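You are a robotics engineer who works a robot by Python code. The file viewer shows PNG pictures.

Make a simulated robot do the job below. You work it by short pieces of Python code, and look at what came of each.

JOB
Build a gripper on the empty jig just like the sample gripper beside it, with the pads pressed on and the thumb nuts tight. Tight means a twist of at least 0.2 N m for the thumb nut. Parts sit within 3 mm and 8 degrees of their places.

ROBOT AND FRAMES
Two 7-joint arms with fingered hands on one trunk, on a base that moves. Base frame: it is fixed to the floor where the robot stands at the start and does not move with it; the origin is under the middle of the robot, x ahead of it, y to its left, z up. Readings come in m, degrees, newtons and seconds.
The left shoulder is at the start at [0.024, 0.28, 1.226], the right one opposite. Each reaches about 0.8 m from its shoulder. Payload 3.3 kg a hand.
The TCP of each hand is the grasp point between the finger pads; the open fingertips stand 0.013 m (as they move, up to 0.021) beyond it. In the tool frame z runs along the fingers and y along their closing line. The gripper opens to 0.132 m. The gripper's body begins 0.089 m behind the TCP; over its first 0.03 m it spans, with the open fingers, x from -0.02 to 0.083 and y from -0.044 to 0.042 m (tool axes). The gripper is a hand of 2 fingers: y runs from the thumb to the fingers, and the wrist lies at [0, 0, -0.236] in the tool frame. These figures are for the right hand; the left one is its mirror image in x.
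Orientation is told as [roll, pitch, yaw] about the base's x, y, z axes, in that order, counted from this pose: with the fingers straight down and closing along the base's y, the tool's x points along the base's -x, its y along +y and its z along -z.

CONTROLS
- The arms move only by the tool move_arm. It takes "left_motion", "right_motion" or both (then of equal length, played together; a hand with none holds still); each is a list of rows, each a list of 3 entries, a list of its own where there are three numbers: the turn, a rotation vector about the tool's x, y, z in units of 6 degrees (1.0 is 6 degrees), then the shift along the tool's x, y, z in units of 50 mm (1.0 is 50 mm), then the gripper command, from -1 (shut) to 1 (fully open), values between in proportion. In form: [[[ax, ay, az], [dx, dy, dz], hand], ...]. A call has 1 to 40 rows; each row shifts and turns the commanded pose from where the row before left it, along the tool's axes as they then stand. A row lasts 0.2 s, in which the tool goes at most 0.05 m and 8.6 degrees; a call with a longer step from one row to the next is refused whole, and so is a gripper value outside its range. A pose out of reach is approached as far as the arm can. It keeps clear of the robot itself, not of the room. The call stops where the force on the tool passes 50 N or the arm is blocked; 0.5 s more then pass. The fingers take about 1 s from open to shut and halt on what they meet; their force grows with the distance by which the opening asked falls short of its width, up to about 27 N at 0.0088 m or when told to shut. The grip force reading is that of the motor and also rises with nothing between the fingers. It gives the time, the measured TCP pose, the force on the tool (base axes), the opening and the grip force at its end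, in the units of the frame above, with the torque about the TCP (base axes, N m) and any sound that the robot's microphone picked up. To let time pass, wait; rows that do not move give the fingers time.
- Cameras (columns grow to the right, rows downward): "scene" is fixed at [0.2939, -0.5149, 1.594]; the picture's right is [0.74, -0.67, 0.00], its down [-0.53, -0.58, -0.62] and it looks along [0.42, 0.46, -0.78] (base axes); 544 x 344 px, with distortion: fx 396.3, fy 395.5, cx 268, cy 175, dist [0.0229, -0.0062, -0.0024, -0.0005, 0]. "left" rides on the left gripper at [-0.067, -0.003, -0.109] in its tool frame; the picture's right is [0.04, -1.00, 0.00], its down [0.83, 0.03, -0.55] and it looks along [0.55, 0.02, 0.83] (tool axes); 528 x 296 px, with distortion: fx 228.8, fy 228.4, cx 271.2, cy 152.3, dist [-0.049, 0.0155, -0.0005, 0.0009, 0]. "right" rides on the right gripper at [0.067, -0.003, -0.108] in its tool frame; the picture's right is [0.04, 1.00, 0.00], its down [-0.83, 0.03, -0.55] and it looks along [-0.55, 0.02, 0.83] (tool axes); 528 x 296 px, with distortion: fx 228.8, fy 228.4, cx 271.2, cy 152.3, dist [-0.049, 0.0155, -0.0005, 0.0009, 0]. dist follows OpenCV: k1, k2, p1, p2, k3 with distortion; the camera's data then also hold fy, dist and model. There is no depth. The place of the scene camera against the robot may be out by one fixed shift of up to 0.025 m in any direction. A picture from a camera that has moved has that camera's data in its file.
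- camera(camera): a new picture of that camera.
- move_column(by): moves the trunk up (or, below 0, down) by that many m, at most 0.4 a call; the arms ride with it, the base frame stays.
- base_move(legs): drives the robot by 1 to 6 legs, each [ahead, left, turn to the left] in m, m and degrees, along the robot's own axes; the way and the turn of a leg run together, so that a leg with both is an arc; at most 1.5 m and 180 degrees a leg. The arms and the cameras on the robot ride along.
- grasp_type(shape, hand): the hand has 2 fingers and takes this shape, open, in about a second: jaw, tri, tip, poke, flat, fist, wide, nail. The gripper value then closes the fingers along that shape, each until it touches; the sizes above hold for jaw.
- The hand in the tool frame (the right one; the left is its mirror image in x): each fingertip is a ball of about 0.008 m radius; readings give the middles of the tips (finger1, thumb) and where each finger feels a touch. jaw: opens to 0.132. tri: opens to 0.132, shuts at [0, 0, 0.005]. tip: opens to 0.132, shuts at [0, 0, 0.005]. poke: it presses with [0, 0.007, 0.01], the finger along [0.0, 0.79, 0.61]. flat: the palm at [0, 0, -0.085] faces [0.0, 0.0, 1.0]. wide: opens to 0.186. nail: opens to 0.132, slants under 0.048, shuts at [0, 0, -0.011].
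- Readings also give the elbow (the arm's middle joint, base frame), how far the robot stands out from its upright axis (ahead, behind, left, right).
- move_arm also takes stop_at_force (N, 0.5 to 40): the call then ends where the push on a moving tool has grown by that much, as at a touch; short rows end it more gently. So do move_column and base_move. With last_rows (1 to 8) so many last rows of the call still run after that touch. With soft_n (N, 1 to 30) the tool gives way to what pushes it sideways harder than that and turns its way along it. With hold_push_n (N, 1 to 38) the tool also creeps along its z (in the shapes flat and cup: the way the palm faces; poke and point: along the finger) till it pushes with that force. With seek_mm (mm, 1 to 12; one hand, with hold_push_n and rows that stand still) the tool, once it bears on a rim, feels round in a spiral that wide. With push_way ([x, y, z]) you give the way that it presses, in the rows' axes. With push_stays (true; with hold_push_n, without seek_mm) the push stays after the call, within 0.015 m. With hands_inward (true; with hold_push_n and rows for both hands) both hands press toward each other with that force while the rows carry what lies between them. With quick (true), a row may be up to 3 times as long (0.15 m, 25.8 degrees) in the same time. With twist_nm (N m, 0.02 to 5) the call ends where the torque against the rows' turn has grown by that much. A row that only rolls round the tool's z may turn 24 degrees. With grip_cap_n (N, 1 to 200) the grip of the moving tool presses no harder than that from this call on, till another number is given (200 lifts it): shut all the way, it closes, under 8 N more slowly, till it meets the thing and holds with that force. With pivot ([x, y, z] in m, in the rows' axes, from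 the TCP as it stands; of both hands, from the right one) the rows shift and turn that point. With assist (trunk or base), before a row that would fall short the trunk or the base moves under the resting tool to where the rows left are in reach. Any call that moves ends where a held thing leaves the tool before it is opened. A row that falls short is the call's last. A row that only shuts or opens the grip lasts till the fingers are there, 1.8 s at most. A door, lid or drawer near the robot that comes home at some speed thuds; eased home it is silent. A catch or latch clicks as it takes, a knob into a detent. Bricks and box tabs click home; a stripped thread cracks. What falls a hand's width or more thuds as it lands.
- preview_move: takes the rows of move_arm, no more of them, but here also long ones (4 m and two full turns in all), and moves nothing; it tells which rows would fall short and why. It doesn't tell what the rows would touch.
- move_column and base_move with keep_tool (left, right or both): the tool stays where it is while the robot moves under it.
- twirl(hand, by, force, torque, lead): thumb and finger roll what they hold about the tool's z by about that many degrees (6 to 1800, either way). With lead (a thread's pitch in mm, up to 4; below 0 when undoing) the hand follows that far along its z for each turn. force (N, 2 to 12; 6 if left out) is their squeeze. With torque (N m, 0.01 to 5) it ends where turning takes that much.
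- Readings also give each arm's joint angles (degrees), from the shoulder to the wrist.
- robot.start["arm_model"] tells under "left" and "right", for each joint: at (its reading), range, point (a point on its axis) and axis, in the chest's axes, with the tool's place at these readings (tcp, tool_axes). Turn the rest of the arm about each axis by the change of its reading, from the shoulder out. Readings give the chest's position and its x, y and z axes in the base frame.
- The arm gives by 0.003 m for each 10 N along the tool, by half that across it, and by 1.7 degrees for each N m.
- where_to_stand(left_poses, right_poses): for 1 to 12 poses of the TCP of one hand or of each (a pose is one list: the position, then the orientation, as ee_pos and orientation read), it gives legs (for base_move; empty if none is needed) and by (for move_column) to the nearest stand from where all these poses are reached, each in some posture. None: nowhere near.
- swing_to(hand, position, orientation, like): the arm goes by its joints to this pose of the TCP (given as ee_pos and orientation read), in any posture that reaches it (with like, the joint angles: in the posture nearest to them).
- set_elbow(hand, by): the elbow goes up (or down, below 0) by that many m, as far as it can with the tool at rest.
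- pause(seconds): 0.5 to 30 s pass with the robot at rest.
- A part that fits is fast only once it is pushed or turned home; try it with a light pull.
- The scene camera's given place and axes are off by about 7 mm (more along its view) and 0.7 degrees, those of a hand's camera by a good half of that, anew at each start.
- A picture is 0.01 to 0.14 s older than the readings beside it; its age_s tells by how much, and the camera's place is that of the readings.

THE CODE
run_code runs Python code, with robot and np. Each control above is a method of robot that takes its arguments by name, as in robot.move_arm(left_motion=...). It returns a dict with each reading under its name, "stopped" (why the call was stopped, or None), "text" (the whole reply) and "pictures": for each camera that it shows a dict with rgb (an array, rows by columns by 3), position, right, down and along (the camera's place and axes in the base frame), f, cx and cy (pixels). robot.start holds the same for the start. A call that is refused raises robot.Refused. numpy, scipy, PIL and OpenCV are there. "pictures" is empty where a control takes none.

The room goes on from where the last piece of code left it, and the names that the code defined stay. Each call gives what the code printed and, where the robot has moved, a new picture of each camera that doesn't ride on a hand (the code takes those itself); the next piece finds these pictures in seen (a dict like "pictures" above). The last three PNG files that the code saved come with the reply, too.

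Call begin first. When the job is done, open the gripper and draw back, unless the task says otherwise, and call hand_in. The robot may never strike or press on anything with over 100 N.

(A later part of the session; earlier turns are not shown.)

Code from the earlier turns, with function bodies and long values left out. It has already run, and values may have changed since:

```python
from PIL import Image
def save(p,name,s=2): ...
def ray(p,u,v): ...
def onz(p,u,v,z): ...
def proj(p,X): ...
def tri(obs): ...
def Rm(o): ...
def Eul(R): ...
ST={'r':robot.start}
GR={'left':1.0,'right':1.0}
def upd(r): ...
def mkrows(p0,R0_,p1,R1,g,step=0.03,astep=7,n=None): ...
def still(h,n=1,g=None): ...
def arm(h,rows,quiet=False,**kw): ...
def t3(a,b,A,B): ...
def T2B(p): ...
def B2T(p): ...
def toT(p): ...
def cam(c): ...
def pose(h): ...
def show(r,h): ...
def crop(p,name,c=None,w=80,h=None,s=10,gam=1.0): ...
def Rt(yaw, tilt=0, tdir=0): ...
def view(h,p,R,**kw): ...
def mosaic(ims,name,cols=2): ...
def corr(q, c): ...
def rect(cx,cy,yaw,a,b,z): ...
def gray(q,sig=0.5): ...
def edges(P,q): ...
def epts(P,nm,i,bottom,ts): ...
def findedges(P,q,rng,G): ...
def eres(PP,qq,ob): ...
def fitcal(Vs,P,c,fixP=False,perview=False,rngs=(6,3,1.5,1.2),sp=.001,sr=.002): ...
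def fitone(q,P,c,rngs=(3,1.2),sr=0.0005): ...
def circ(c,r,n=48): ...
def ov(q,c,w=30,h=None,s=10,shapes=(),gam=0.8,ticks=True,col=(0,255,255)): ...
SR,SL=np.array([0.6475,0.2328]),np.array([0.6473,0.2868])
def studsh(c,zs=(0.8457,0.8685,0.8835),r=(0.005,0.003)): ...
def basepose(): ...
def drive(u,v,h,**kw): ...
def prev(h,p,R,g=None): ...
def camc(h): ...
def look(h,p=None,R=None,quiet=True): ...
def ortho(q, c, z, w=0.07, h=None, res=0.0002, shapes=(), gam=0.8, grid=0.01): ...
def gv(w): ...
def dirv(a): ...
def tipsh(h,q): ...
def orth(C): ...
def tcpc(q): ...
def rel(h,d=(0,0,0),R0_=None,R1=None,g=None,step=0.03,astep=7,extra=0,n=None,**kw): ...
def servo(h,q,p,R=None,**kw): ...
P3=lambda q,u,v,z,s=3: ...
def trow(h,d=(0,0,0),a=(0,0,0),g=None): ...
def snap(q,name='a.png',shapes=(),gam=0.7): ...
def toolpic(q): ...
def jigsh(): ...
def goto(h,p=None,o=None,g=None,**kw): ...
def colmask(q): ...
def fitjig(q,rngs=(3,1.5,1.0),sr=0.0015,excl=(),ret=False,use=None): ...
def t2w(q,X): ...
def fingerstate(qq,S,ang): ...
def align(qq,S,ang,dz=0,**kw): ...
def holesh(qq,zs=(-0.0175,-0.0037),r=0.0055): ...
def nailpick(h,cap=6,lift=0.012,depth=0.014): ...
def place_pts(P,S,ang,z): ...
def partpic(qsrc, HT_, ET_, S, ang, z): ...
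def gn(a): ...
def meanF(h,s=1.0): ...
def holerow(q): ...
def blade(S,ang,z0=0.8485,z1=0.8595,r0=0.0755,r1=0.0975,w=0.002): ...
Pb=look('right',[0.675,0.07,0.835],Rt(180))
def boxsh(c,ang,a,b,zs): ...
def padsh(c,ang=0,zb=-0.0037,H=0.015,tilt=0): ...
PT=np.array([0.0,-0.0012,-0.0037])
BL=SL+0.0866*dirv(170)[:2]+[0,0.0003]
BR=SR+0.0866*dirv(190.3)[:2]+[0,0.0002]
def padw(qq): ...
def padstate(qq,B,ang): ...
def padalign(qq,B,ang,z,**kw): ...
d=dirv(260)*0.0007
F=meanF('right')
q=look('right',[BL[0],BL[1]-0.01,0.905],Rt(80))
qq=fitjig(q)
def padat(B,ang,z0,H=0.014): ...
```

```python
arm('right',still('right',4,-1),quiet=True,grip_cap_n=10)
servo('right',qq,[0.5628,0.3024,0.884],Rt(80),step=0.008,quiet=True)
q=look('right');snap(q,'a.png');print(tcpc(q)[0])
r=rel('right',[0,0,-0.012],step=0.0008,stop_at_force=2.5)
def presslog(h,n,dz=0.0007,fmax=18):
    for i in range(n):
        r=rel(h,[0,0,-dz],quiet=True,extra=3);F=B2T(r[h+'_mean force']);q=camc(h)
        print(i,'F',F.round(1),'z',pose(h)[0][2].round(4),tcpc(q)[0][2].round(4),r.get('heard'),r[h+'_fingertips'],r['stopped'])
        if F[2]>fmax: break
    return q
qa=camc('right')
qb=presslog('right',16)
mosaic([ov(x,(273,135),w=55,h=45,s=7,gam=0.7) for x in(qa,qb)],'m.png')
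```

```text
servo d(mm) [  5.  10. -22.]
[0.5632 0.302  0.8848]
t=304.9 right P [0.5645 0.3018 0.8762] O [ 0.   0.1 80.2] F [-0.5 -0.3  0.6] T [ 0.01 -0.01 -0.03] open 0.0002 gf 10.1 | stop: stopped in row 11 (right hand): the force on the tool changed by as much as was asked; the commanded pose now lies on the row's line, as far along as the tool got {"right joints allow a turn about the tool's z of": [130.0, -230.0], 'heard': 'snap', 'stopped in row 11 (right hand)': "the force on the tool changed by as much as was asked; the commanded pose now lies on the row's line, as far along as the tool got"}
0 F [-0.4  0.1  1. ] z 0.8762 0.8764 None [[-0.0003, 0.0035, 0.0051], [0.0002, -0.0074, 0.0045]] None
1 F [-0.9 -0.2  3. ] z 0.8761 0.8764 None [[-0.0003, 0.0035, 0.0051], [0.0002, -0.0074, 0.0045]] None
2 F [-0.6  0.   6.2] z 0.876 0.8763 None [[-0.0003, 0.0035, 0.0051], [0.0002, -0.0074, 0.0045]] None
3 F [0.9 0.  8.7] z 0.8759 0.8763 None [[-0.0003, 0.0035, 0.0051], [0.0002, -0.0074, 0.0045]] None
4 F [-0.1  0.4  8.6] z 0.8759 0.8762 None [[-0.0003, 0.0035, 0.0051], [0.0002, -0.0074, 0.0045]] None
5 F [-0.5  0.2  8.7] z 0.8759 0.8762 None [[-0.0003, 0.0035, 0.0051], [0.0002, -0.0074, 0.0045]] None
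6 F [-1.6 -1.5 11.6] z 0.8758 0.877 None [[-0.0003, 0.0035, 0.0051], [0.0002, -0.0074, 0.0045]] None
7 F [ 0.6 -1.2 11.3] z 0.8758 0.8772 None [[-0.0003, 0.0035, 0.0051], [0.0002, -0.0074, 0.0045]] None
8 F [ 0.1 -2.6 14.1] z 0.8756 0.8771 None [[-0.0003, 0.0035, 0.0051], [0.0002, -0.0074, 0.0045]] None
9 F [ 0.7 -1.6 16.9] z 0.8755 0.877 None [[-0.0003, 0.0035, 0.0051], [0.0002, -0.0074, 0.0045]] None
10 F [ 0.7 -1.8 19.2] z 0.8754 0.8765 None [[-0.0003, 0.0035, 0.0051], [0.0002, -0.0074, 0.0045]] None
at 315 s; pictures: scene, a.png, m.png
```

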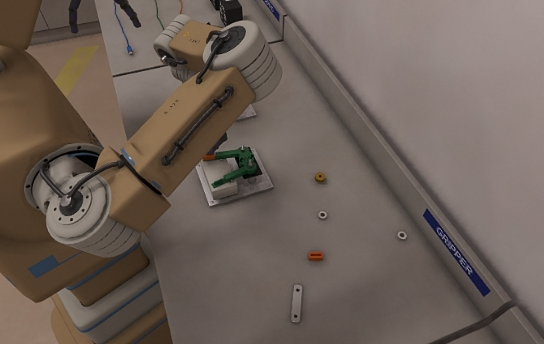

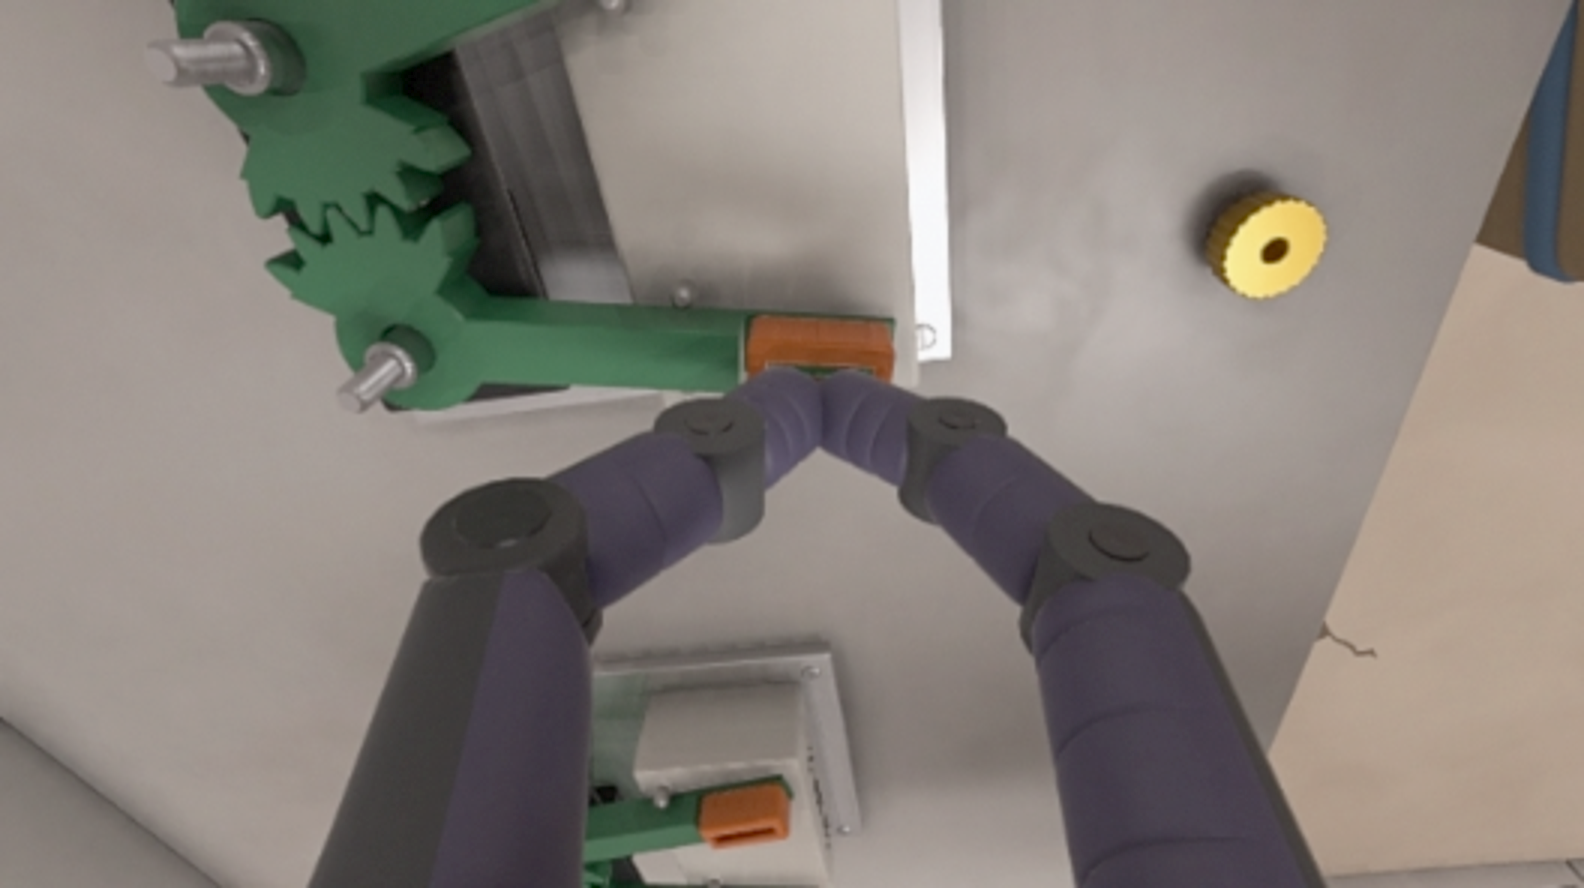

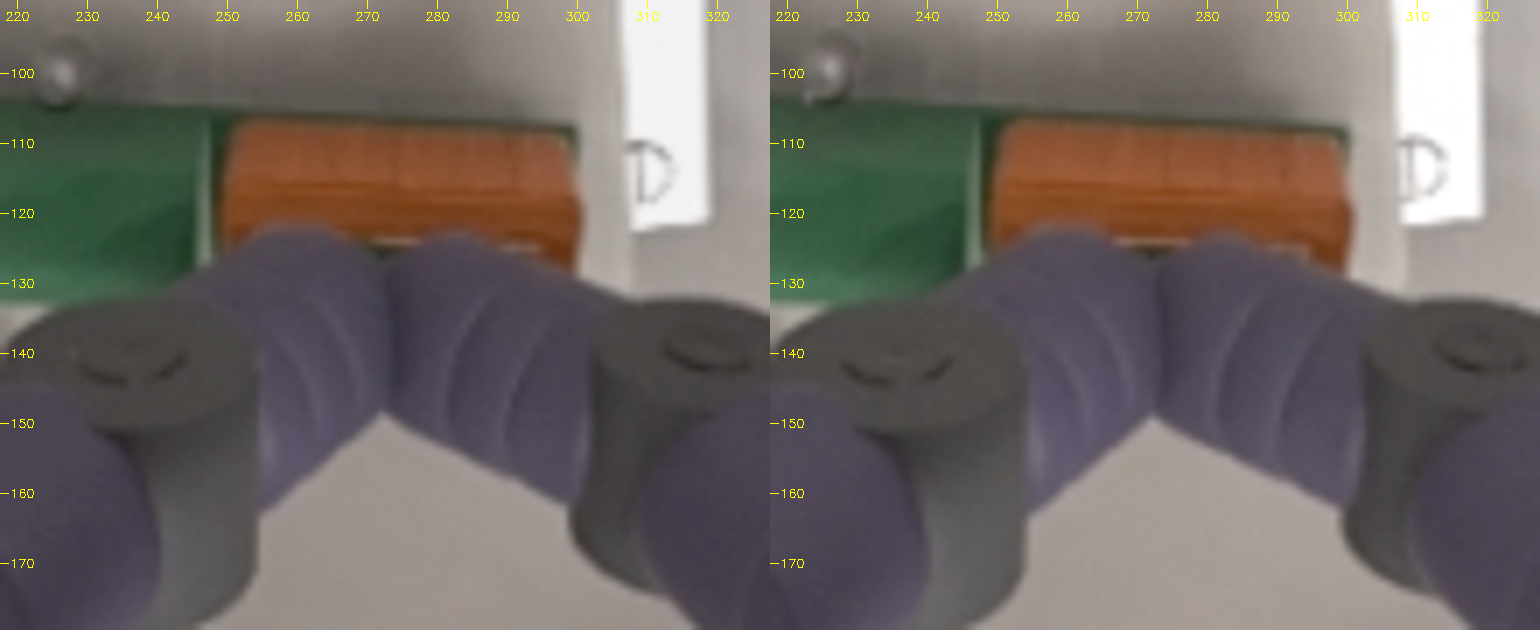

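```python
rel('right',[0,0,0.012],step=0.003,quiet=True)
goto('right',[0.565,0.29,0.915],None,step=0.015,quiet=True)
upd(robot.grasp_type(shape='nail',hand='right'));GR['right']=1
arm('right',still('right',3,gv(0.026)),quiet=True)
c=P3(Pb,1303,210,0.816);e=P3(Pb,1262,268,0.816)-P3(Pb,1349,150,0.816);ap=np.degrees(np.arctan2(e[1],e[0]));print(c,ap)
goto('right',[0.66,0.10,0.90],Rt(150),quiet=True)
print(prev('right',[c[0],c[1],0.80],Rt(ap)))
q=look('right',[c[0],c[1],0.822],Rt(ap));snap(q,'a.png')
p0,R0_=tcpc(q)
Image.fromarray(ortho(q,p0,0.816,w=0.025,h=0.025,res=0.00006,grid=0.005,shapes=boxsh(p0,Eul(R0_)[2],0.0145,0.007,[0.816]))).save('b.png');print(p0,Eul(R0_))
```

```text
[ 0.7095 -0.0189  0.816 ] 161.6637516823456
every row is in reach
right fingertips at the last pose, as now bent (base frame): [[0.642, -0.289, 0.808], [0.669, -0.256, 0.809]]
[ 0.7082 -0.0152  0.8209] [ -0.1276  -0.1332 161.4274]
at 326 s; pictures: scene, a.png, b.png
```

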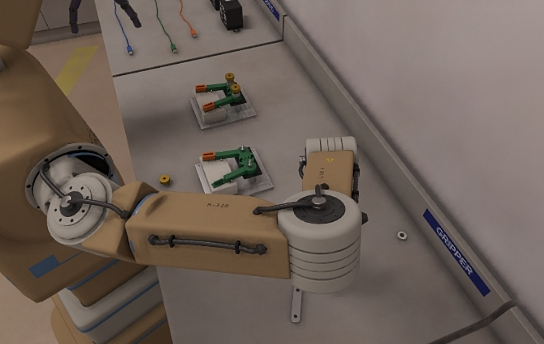

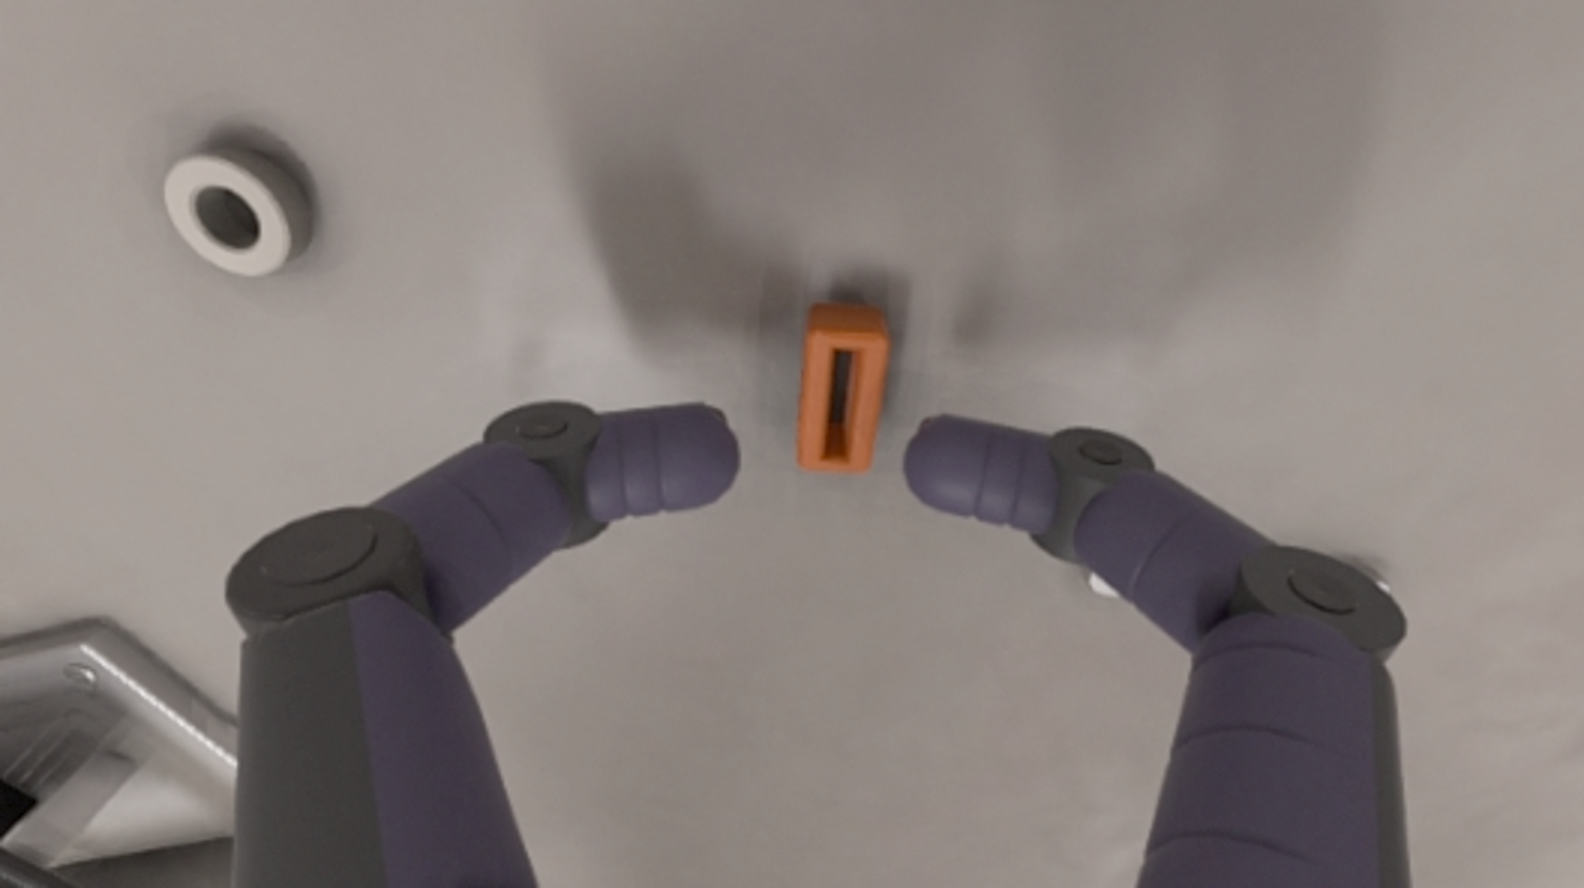

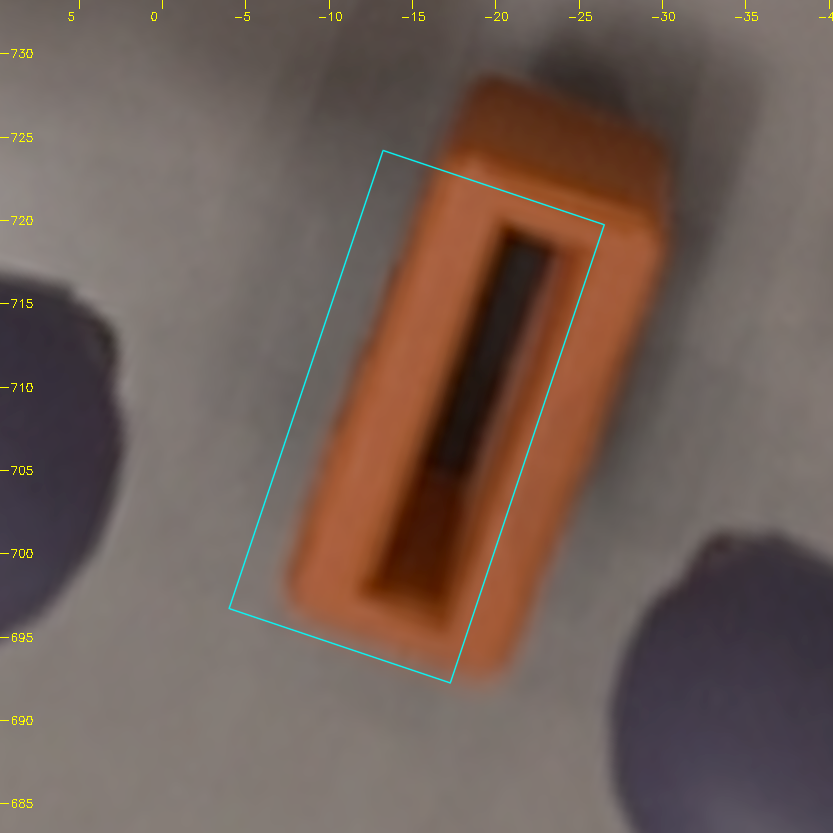

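```python
servo('right',q,[0.7078,-0.0190,0.804],Rt(161),step=0.004,quiet=True)
q1,qg,q2=nailpick('right',cap=7)
qt=toolpic(q2)
mosaic([ov(q1,(274,150),w=35,h=45,s=8,gam=0.7),ov(qt,(274,150),w=35,h=45,s=8,gam=0.7,shapes=padsh(PT,H=0.014))],'m.png',2)
```

```text
servo d(mm) [ -0.4  -3.8 -16.9]
t=328.9 right P [ 0.7093 -0.0198  0.797 ] O [  0.    0.4 160.9] F [ 1.  -0.4  1.8] T [-0.02 -0.01  0.01] open 0.0259 gf 0.1 | stop: stopped in row 7 (right hand): the force on the tool changed by as much as was asked; the commanded pose now lies on the row's line, as far along as the tool got {'right_touch': [[-0.0026, 0.0166, -0.0028], [0.0002, -0.0208, -0.0034]], "right joints allow a turn about the tool's z of": [270.0, -80.0], 'stopped in row 7 (right hand)': "the force on the tool changed by as much as was asked; the commanded pose now lies on the row's line, as far along as the tool got"}
touch z [ 0.7092 -0.0195  0.7983]
t=332.0 right P [ 0.7098 -0.0204  0.7964] O [  0.    0.4 160.9] F [0.3 0.3 1.6] T [ 0.01 -0.05  0.  ] open 0.0108 gf 6.8 | stop: None {'left_mean force': [0.01, -0.06, -0.12], 'right_mean force': [0.3, 0.39, 2.64], 'right_touch': [[0.0003, 0.007, -0.0096], [-0.0002, -0.0091, -0.0104]], "right joints allow a turn about the tool's z of": [270.0, -80.0]}
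[[-0.0005, 0.0122, -0.0111], [-0.0002, -0.0147, -0.0122]]
t=334.1 right P [ 0.709  -0.0211  0.8065] O [  0.    0.4 160.9] F [-0.5  0.5 -0.1] T [-0.    0.01  0.02] open 0.0107 gf 6.9 | stop: None {'left_mean force': [0.21, -0.5, -0.1], 'right_mean force': [-0.16, 0.18, 0.14], 'right_touch': [[-0.0005, 0.0063, -0.0108], [0.0003, -0.0076, -0.0123]]}
at 334 s; pictures: scene, m.png
```

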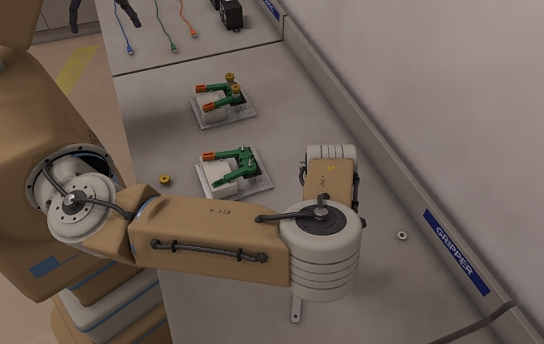

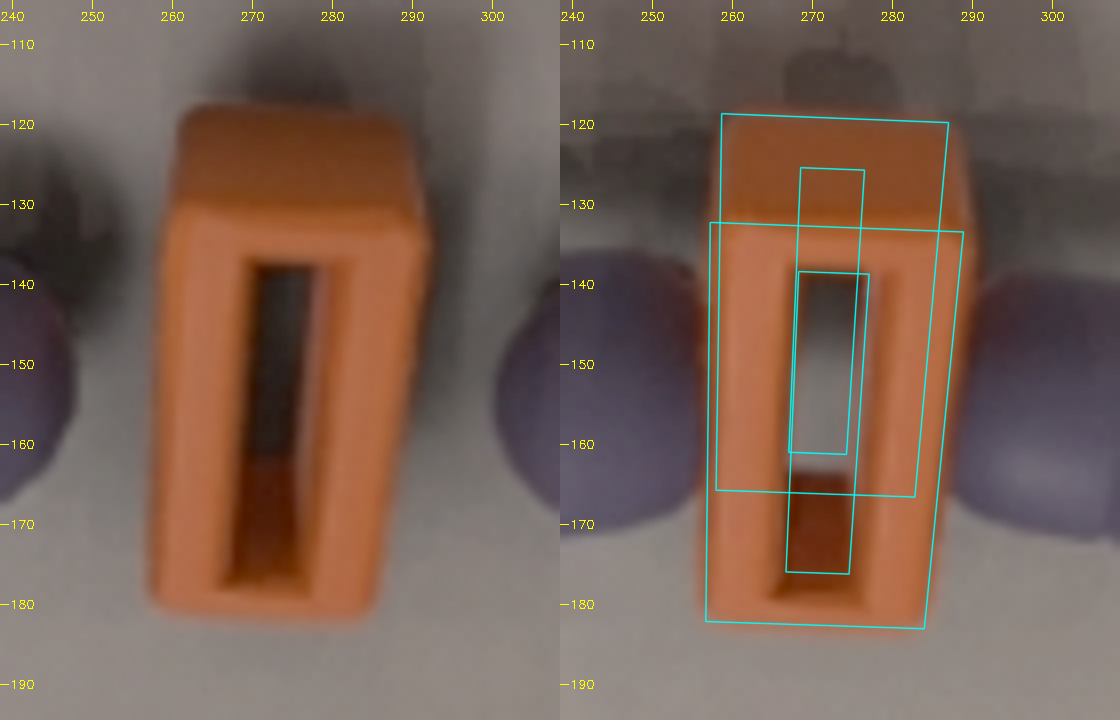

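```python
PT=np.array([-0.0003,-0.0009,-0.0037])
goto('right',[0.70,-0.015,0.832],None,step=0.008,quiet=True)
goto('right',[0.565,0.10,0.874],Rt(190.3),step=0.012,astep=4,quiet=True)
goto('right',[*BR,0.872],Rt(190.3),step=0.012,quiet=True)
q=look('right');qq=fitjig(q)
padalign(qq,BR,190.3,0.868,step=0.003,quiet=True)
q=look('right');qq=fitjig(q)
padalign(qq,BR,190.3,0.863,step=0.0015,quiet=True)
q=look('right');qq=fitjig(q);padstate(qq,BR,190.3)
snap(qq,shapes=jigsh()+blade(SR,190.3))
mosaic([ov(qq,(273,135),w=40,h=55,s=10,shapes=blade(SR,190.3)[1:],gam=0.7),ov(qq,(273,135),w=40,h=55,s=10,shapes=padw(qq),gam=0.7)],'m.png')
```

```text
fit n [1 0 0 0 1 6 6 3] res 0.18 shift mm [-0.2  0.1 -0.6] rot [0. 0. 0.]
pad bottom [0.5646 0.2192 0.8765] err along/across mm [-2.56 -1.22] ang 190.03 [  -0.12   -0.23 -169.97]
servo d(mm) [-2.3 -1.7 -8.5]
fit n [ 0  0  0  0 10  7  6  2] res 0.19 shift mm [-0.9  0.9 -1.9] rot [-0.01  0.   -0.01]
pad bottom [0.5614 0.2194 0.8653] err along/across mm [ 0.52 -2.05] ang 190.09 [  -0.2    -0.23 -169.91]
servo d(mm) [ 0.9 -1.9 -2.3]
fit n [1 0 0 0 1 6 6 3] res 0.08 shift mm [-0.2 -0.  -0.5] rot [ 0.    0.01 -0.01]
pad bottom [0.5628 0.2166 0.8654] err along/across mm [-0.34  0.95] ang 190.05 [  -0.26   -0.16 -169.95]
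at 345 s; pictures: scene, a.png, m.png
```

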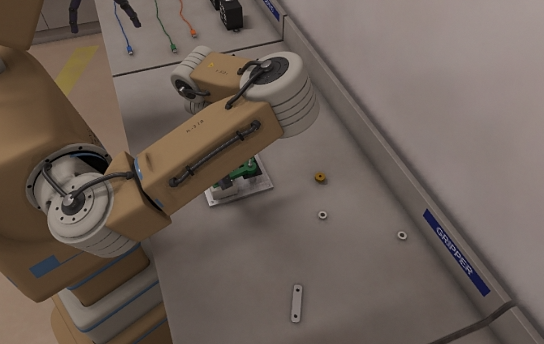

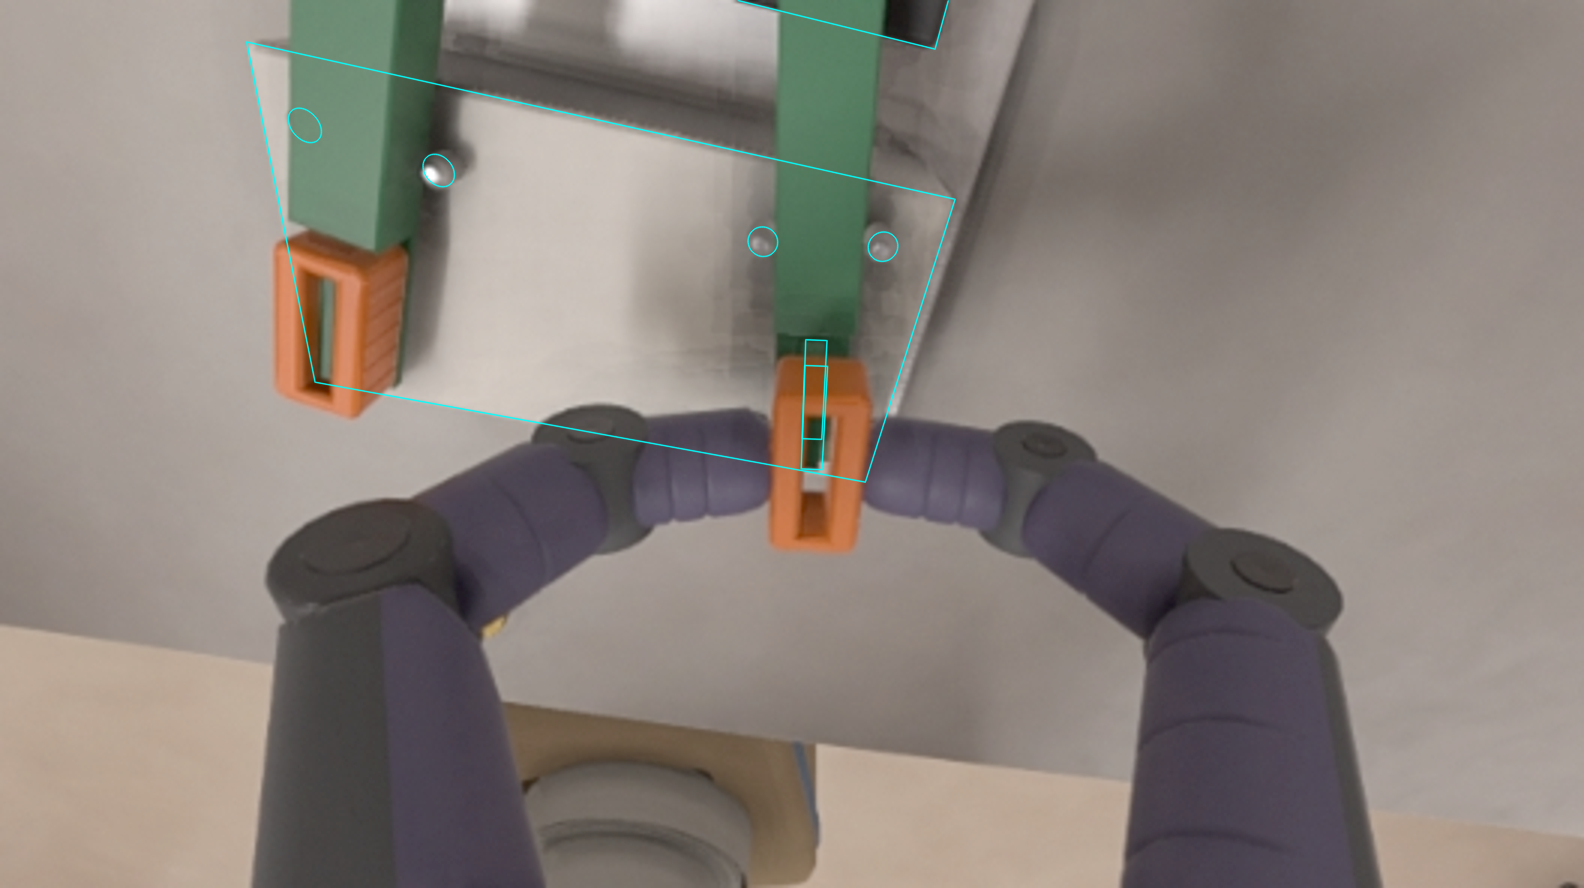

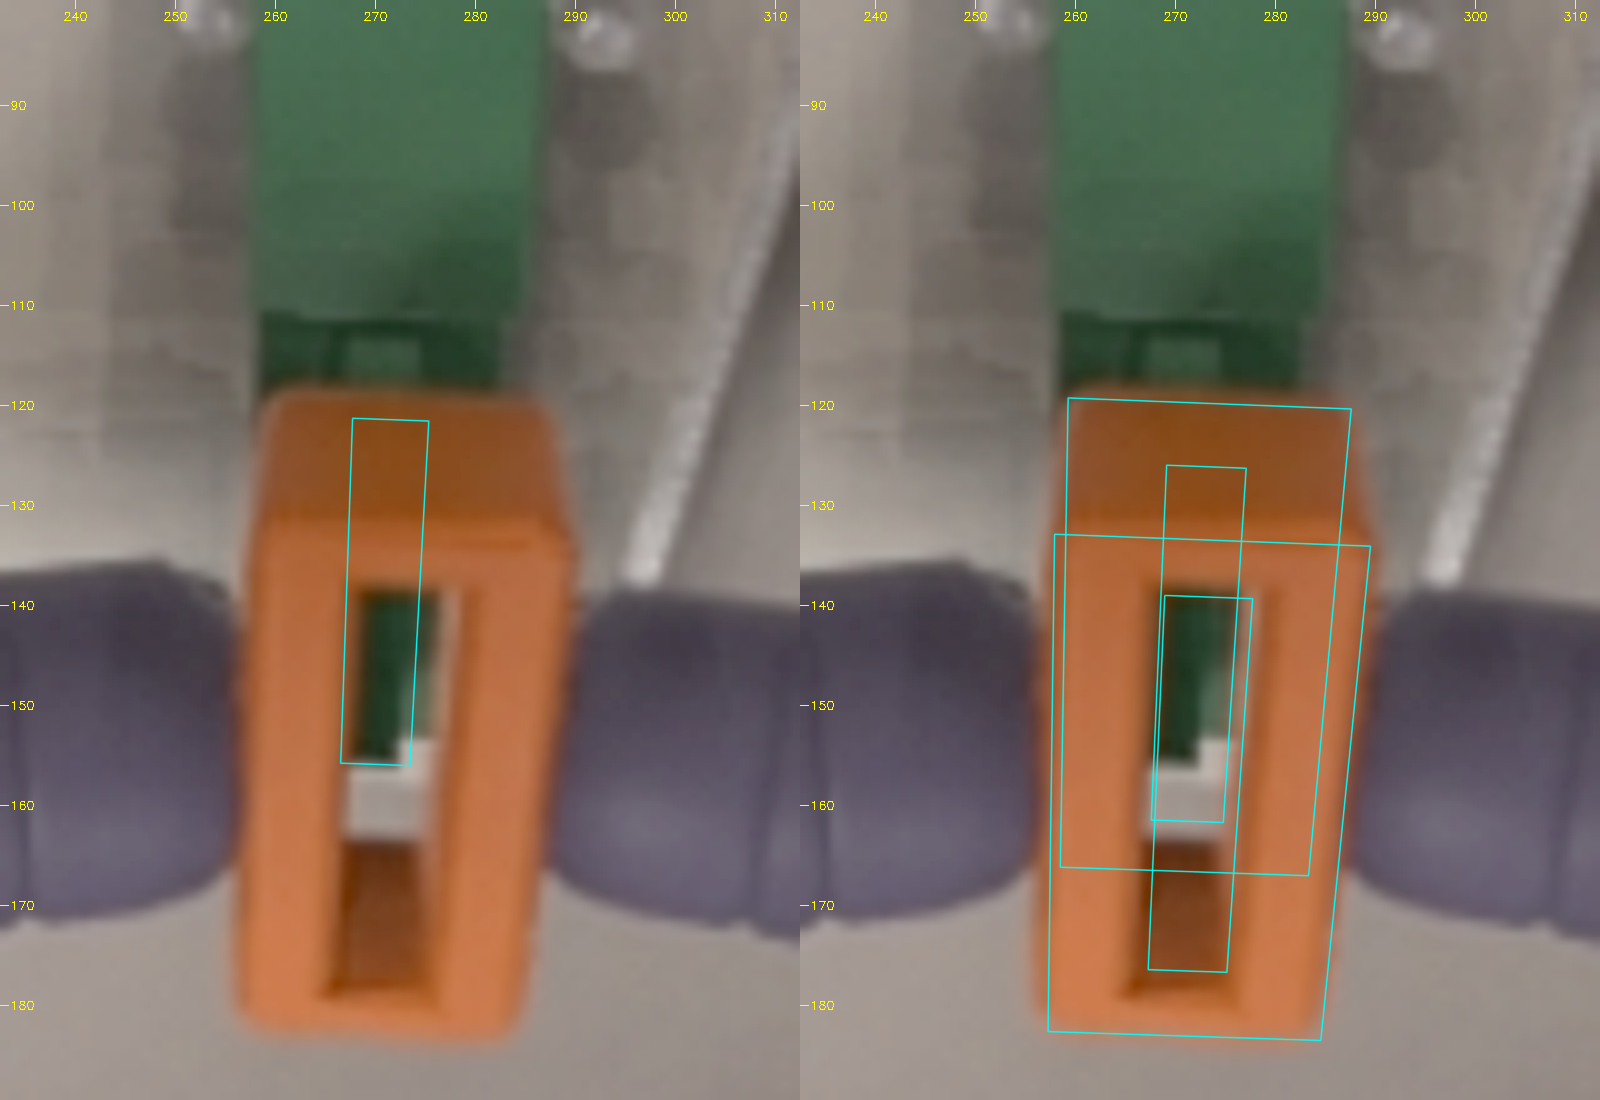

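```python
d=dirv(100.3)*0.0009
rel('right',[d[0],d[1],-0.003],step=0.001,quiet=True)
q=look('right');print(tcpc(q)[0]);A_=ov(q,(273,135),w=40,h=55,s=10,gam=0.7)
mosaic([A_],'m.png',1)
```

```text
[0.563  0.217  0.8605]
at 347 s; pictures: scene, m.png
```

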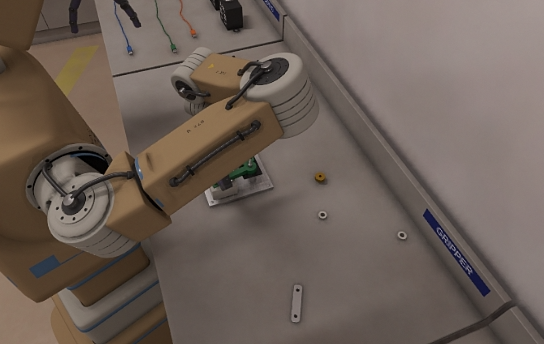

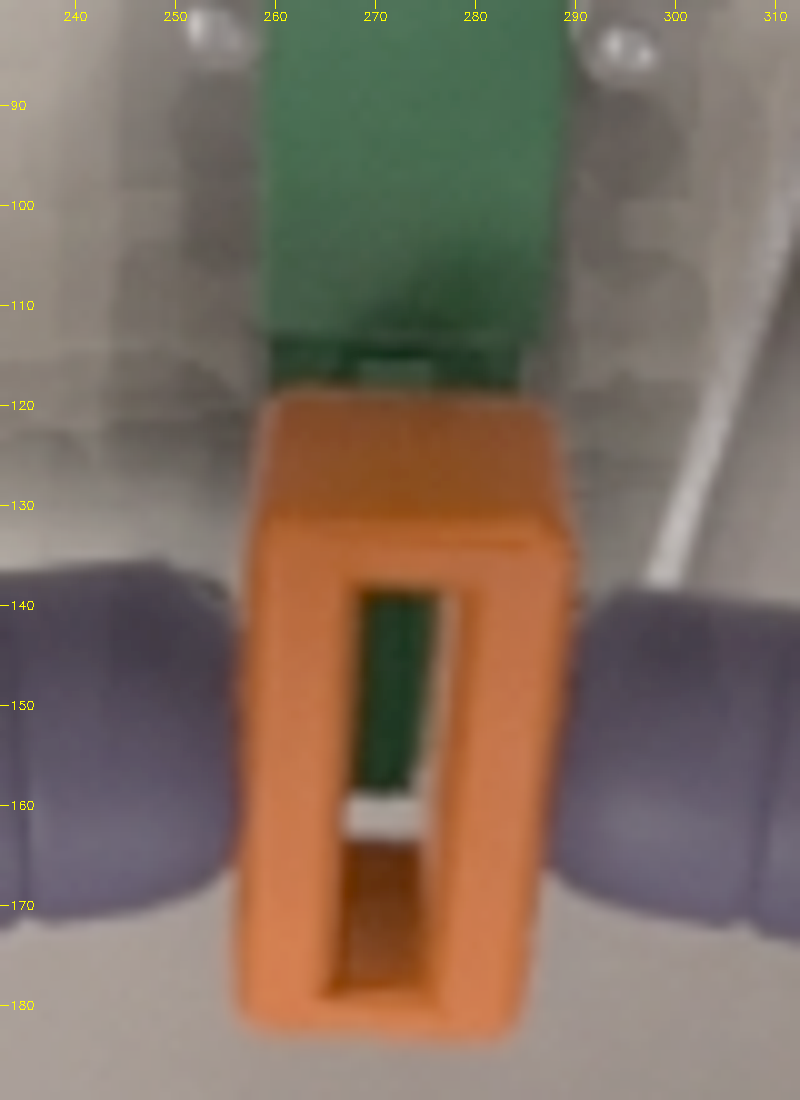

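```python
d=dirv(100.3)*0.0002+dirv(190.3)*0.0002
r=rel('right',[d[0],d[1],-0.0145],step=0.0008,stop_at_force=4)
F=meanF('right');print(F)
q=camc('right');print(tcpc(q)[0]);show(ST['r'],'right')
mosaic([ov(q,(273,135),w=40,h=55,s=10,gam=0.7)],'m.png',1)
```

```text
t=351.6 right P [0.5641 0.2142 0.8427] O [  -0.1   -0.1 -169.9] F [ 0.  -0.3  1.9] T [ 0.01 -0.01  0.04] open 0.0114 gf 7.1 | stop: stopped in row 19 (right hand): the force on the tool changed by as much as was asked; the commanded pose now lies on the row's line, as far along as the tool got {'right_touch': [[0.0003, 0.0059, -0.0119], [0.0009, -0.0078, -0.0115]], "right joints allow a turn about the tool's z of": [230.0, -110.0], 'heard': 'snap', 'stopped in row 19 (right hand)': "the force on the tool changed by as much as was asked; the commanded pose now lies on the row's line, as far along as the tool got"}
[-0.3493 -0.2328  2.42  ]
[0.562  0.2165 0.8446]
t=352.6 right P [0.5641 0.2142 0.8427] O [  -0.1   -0.1 -169.9] F [-1.1  0.1  1.9] T [-0.01 -0.01  0.01] open 0.0114 gf 6.9 | stop: None {'left_mean force': [0.32, -0.03, -0.08], 'right_mean force': [-0.41, -0.09, 2.42], 'right_touch': [[0.0003, 0.0056, -0.0121], [0.0001, -0.0084, -0.0116]]}
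at 353 s; pictures: scene, m.png
```

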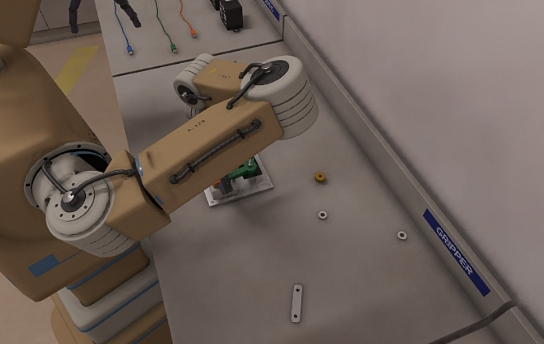

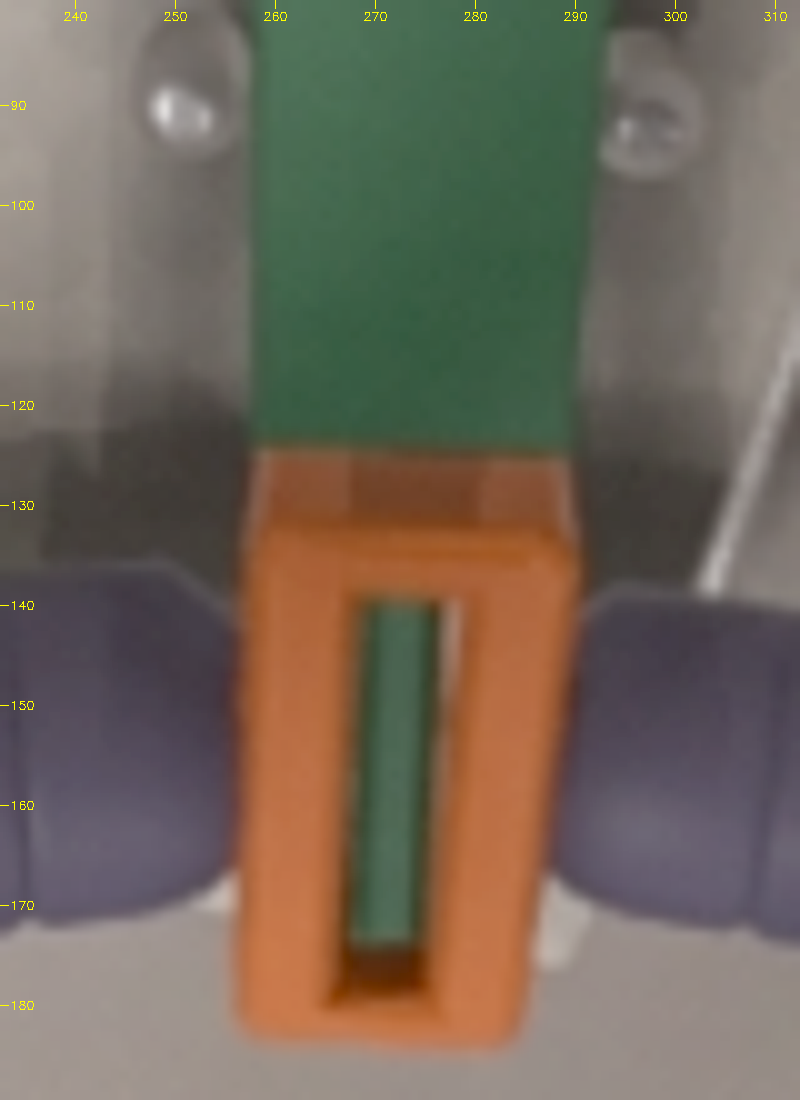

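```python
arm('right',still('right',1,gv(0.016))+still('right',1,gv(0.02))+still('right',2,gv(0.026)),quiet=True)
rel('right',[0,0,0.02],step=0.004,quiet=True)
goto('right',[BR[0],BR[1],0.905],None,step=0.015,quiet=True)
upd(robot.grasp_type(shape='jaw',hand='right'));GR['right']=1
arm('right',still('right',4,-1),quiet=True,grip_cap_n=10)
q=look('right',[BR[0],BR[1],0.895],Rt(100.3));qq=fitjig(q)
servo('right',qq,[BR[0]+0.0003,BR[1],0.883],Rt(100.3),step=0.004,quiet=True)
qa=look('right');print(tcpc(qa)[0])
r=rel('right',[0,0,-0.012],step=0.0008,stop_at_force=2.5)
qb=presslog('right',12,dz=0.001,fmax=15)
rel('right',[0,0,0.012],step=0.003,quiet=True)
goto('right',[0.57,0.20,0.91],None,step=0.015,quiet=True)
upd(robot.grasp_type(shape='nail',hand='right'));GR['right']=1
q=look('right',[0.58,0.195,0.89],Rt(90,25,90));snap(q,'a.png')
mosaic([ov(x,(273,135),w=55,h=45,s=7,gam=0.7) for x in(qa,qb)],'m.png')
```

```text
fit n [14  2  0  0  6  1  0  2] res 0.16 shift mm [-1.5 -0.4 -1.1] rot [-0.    0.01 -0.  ]
servo d(mm) [  2.2   1.  -12.1]
[0.5644 0.2183 0.8837]
t=371.9 right P [0.5652 0.2162 0.8758] O [ -0.3   0.3 100.6] F [0.2 0.7 0.9] T [ 0.08 -0.    0.  ] open 0.0 gf 9.5 | stop: stopped in row 11 (right hand): the force on the tool changed by as much as was asked; the commanded pose now lies on the row's line, as far along as the tool got {"right joints allow a turn about the tool's z of": [140.0, -200.0], 'stopped in row 11 (right hand)': "the force on the tool changed by as much as was asked; the commanded pose now lies on the row's line, as far along as the tool got"}
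0 F [-0.6 -0.2  3.6] z 0.8756 0.8777 None [[0.0003, 0.0041, 0.0045], [-0.0007, -0.0072, 0.0044]] None
1 F [-0.6 -0.7  6. ] z 0.8755 0.8776 None [[0.0003, 0.0041, 0.0045], [-0.0007, -0.0072, 0.0044]] None
2 F [-0.2 -1.8  9.4] z 0.8754 0.8762 None [[0.0003, 0.0041, 0.0045], [-0.0007, -0.0072, 0.0044]] None
3 F [-0.3 -0.5 11.6] z 0.8754 0.8761 None [[0.0003, 0.0041, 0.0045], [-0.0007, -0.0072, 0.0044]] None
4 F [-0.2 -2.7 15.2] z 0.8753 0.876 None [[0.0003, 0.0041, 0.0045], [-0.0007, -0.0072, 0.0044]] None
at 382 s; pictures: scene, a.png, m.png
```

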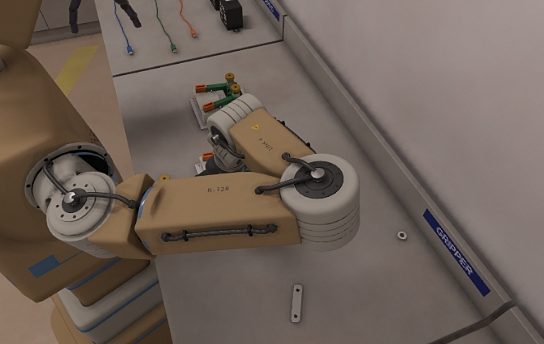

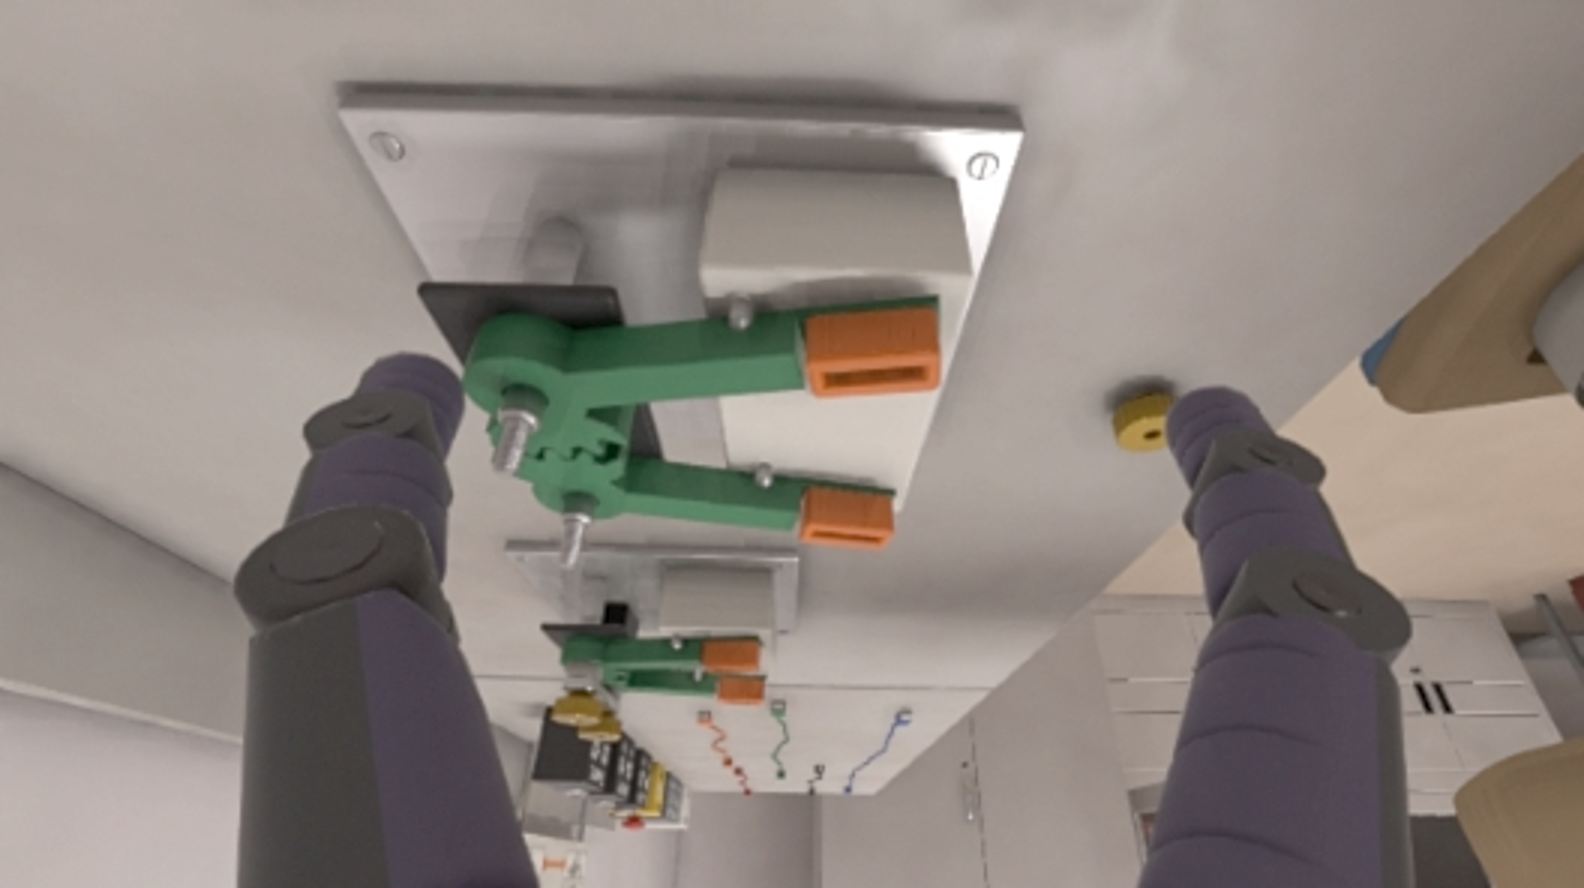

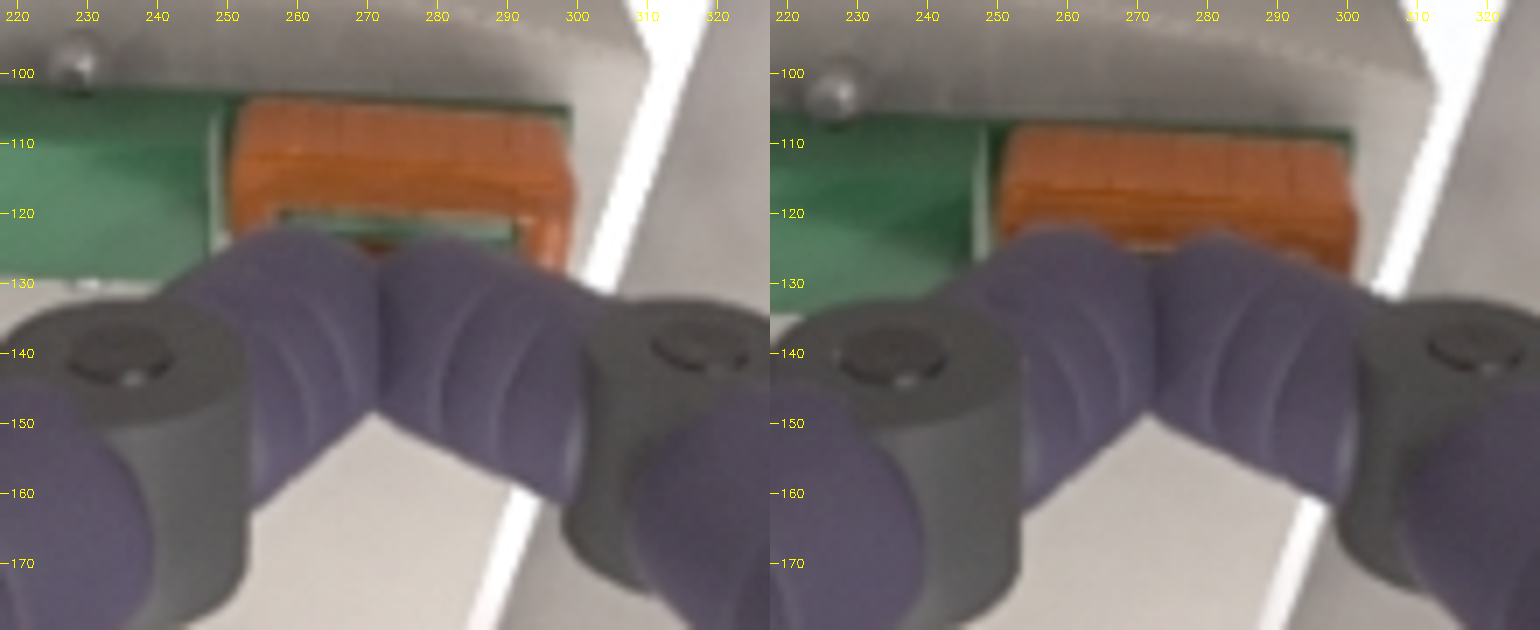

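```python
goto('right',[0.65,0.13,0.92],Rt(90),g=gv(0.032),quiet=True)
q=look('right',[0.770,0.072,0.82],Rt(90));snap(q,'a.png')
p0,R0_=tcpc(q)
Image.fromarray(ortho(q,p0,0.810,w=0.02,h=0.02,res=0.00005,grid=0.005,shapes=[circ([p0[0],p0[1],0.81],0.01)])).save('b.png');print(p0,Eul(R0_))
```

```text
[0.7659 0.0733 0.8229] [-0.2488  0.2903 90.1272]
at 386 s; pictures: scene, a.png, b.png
```

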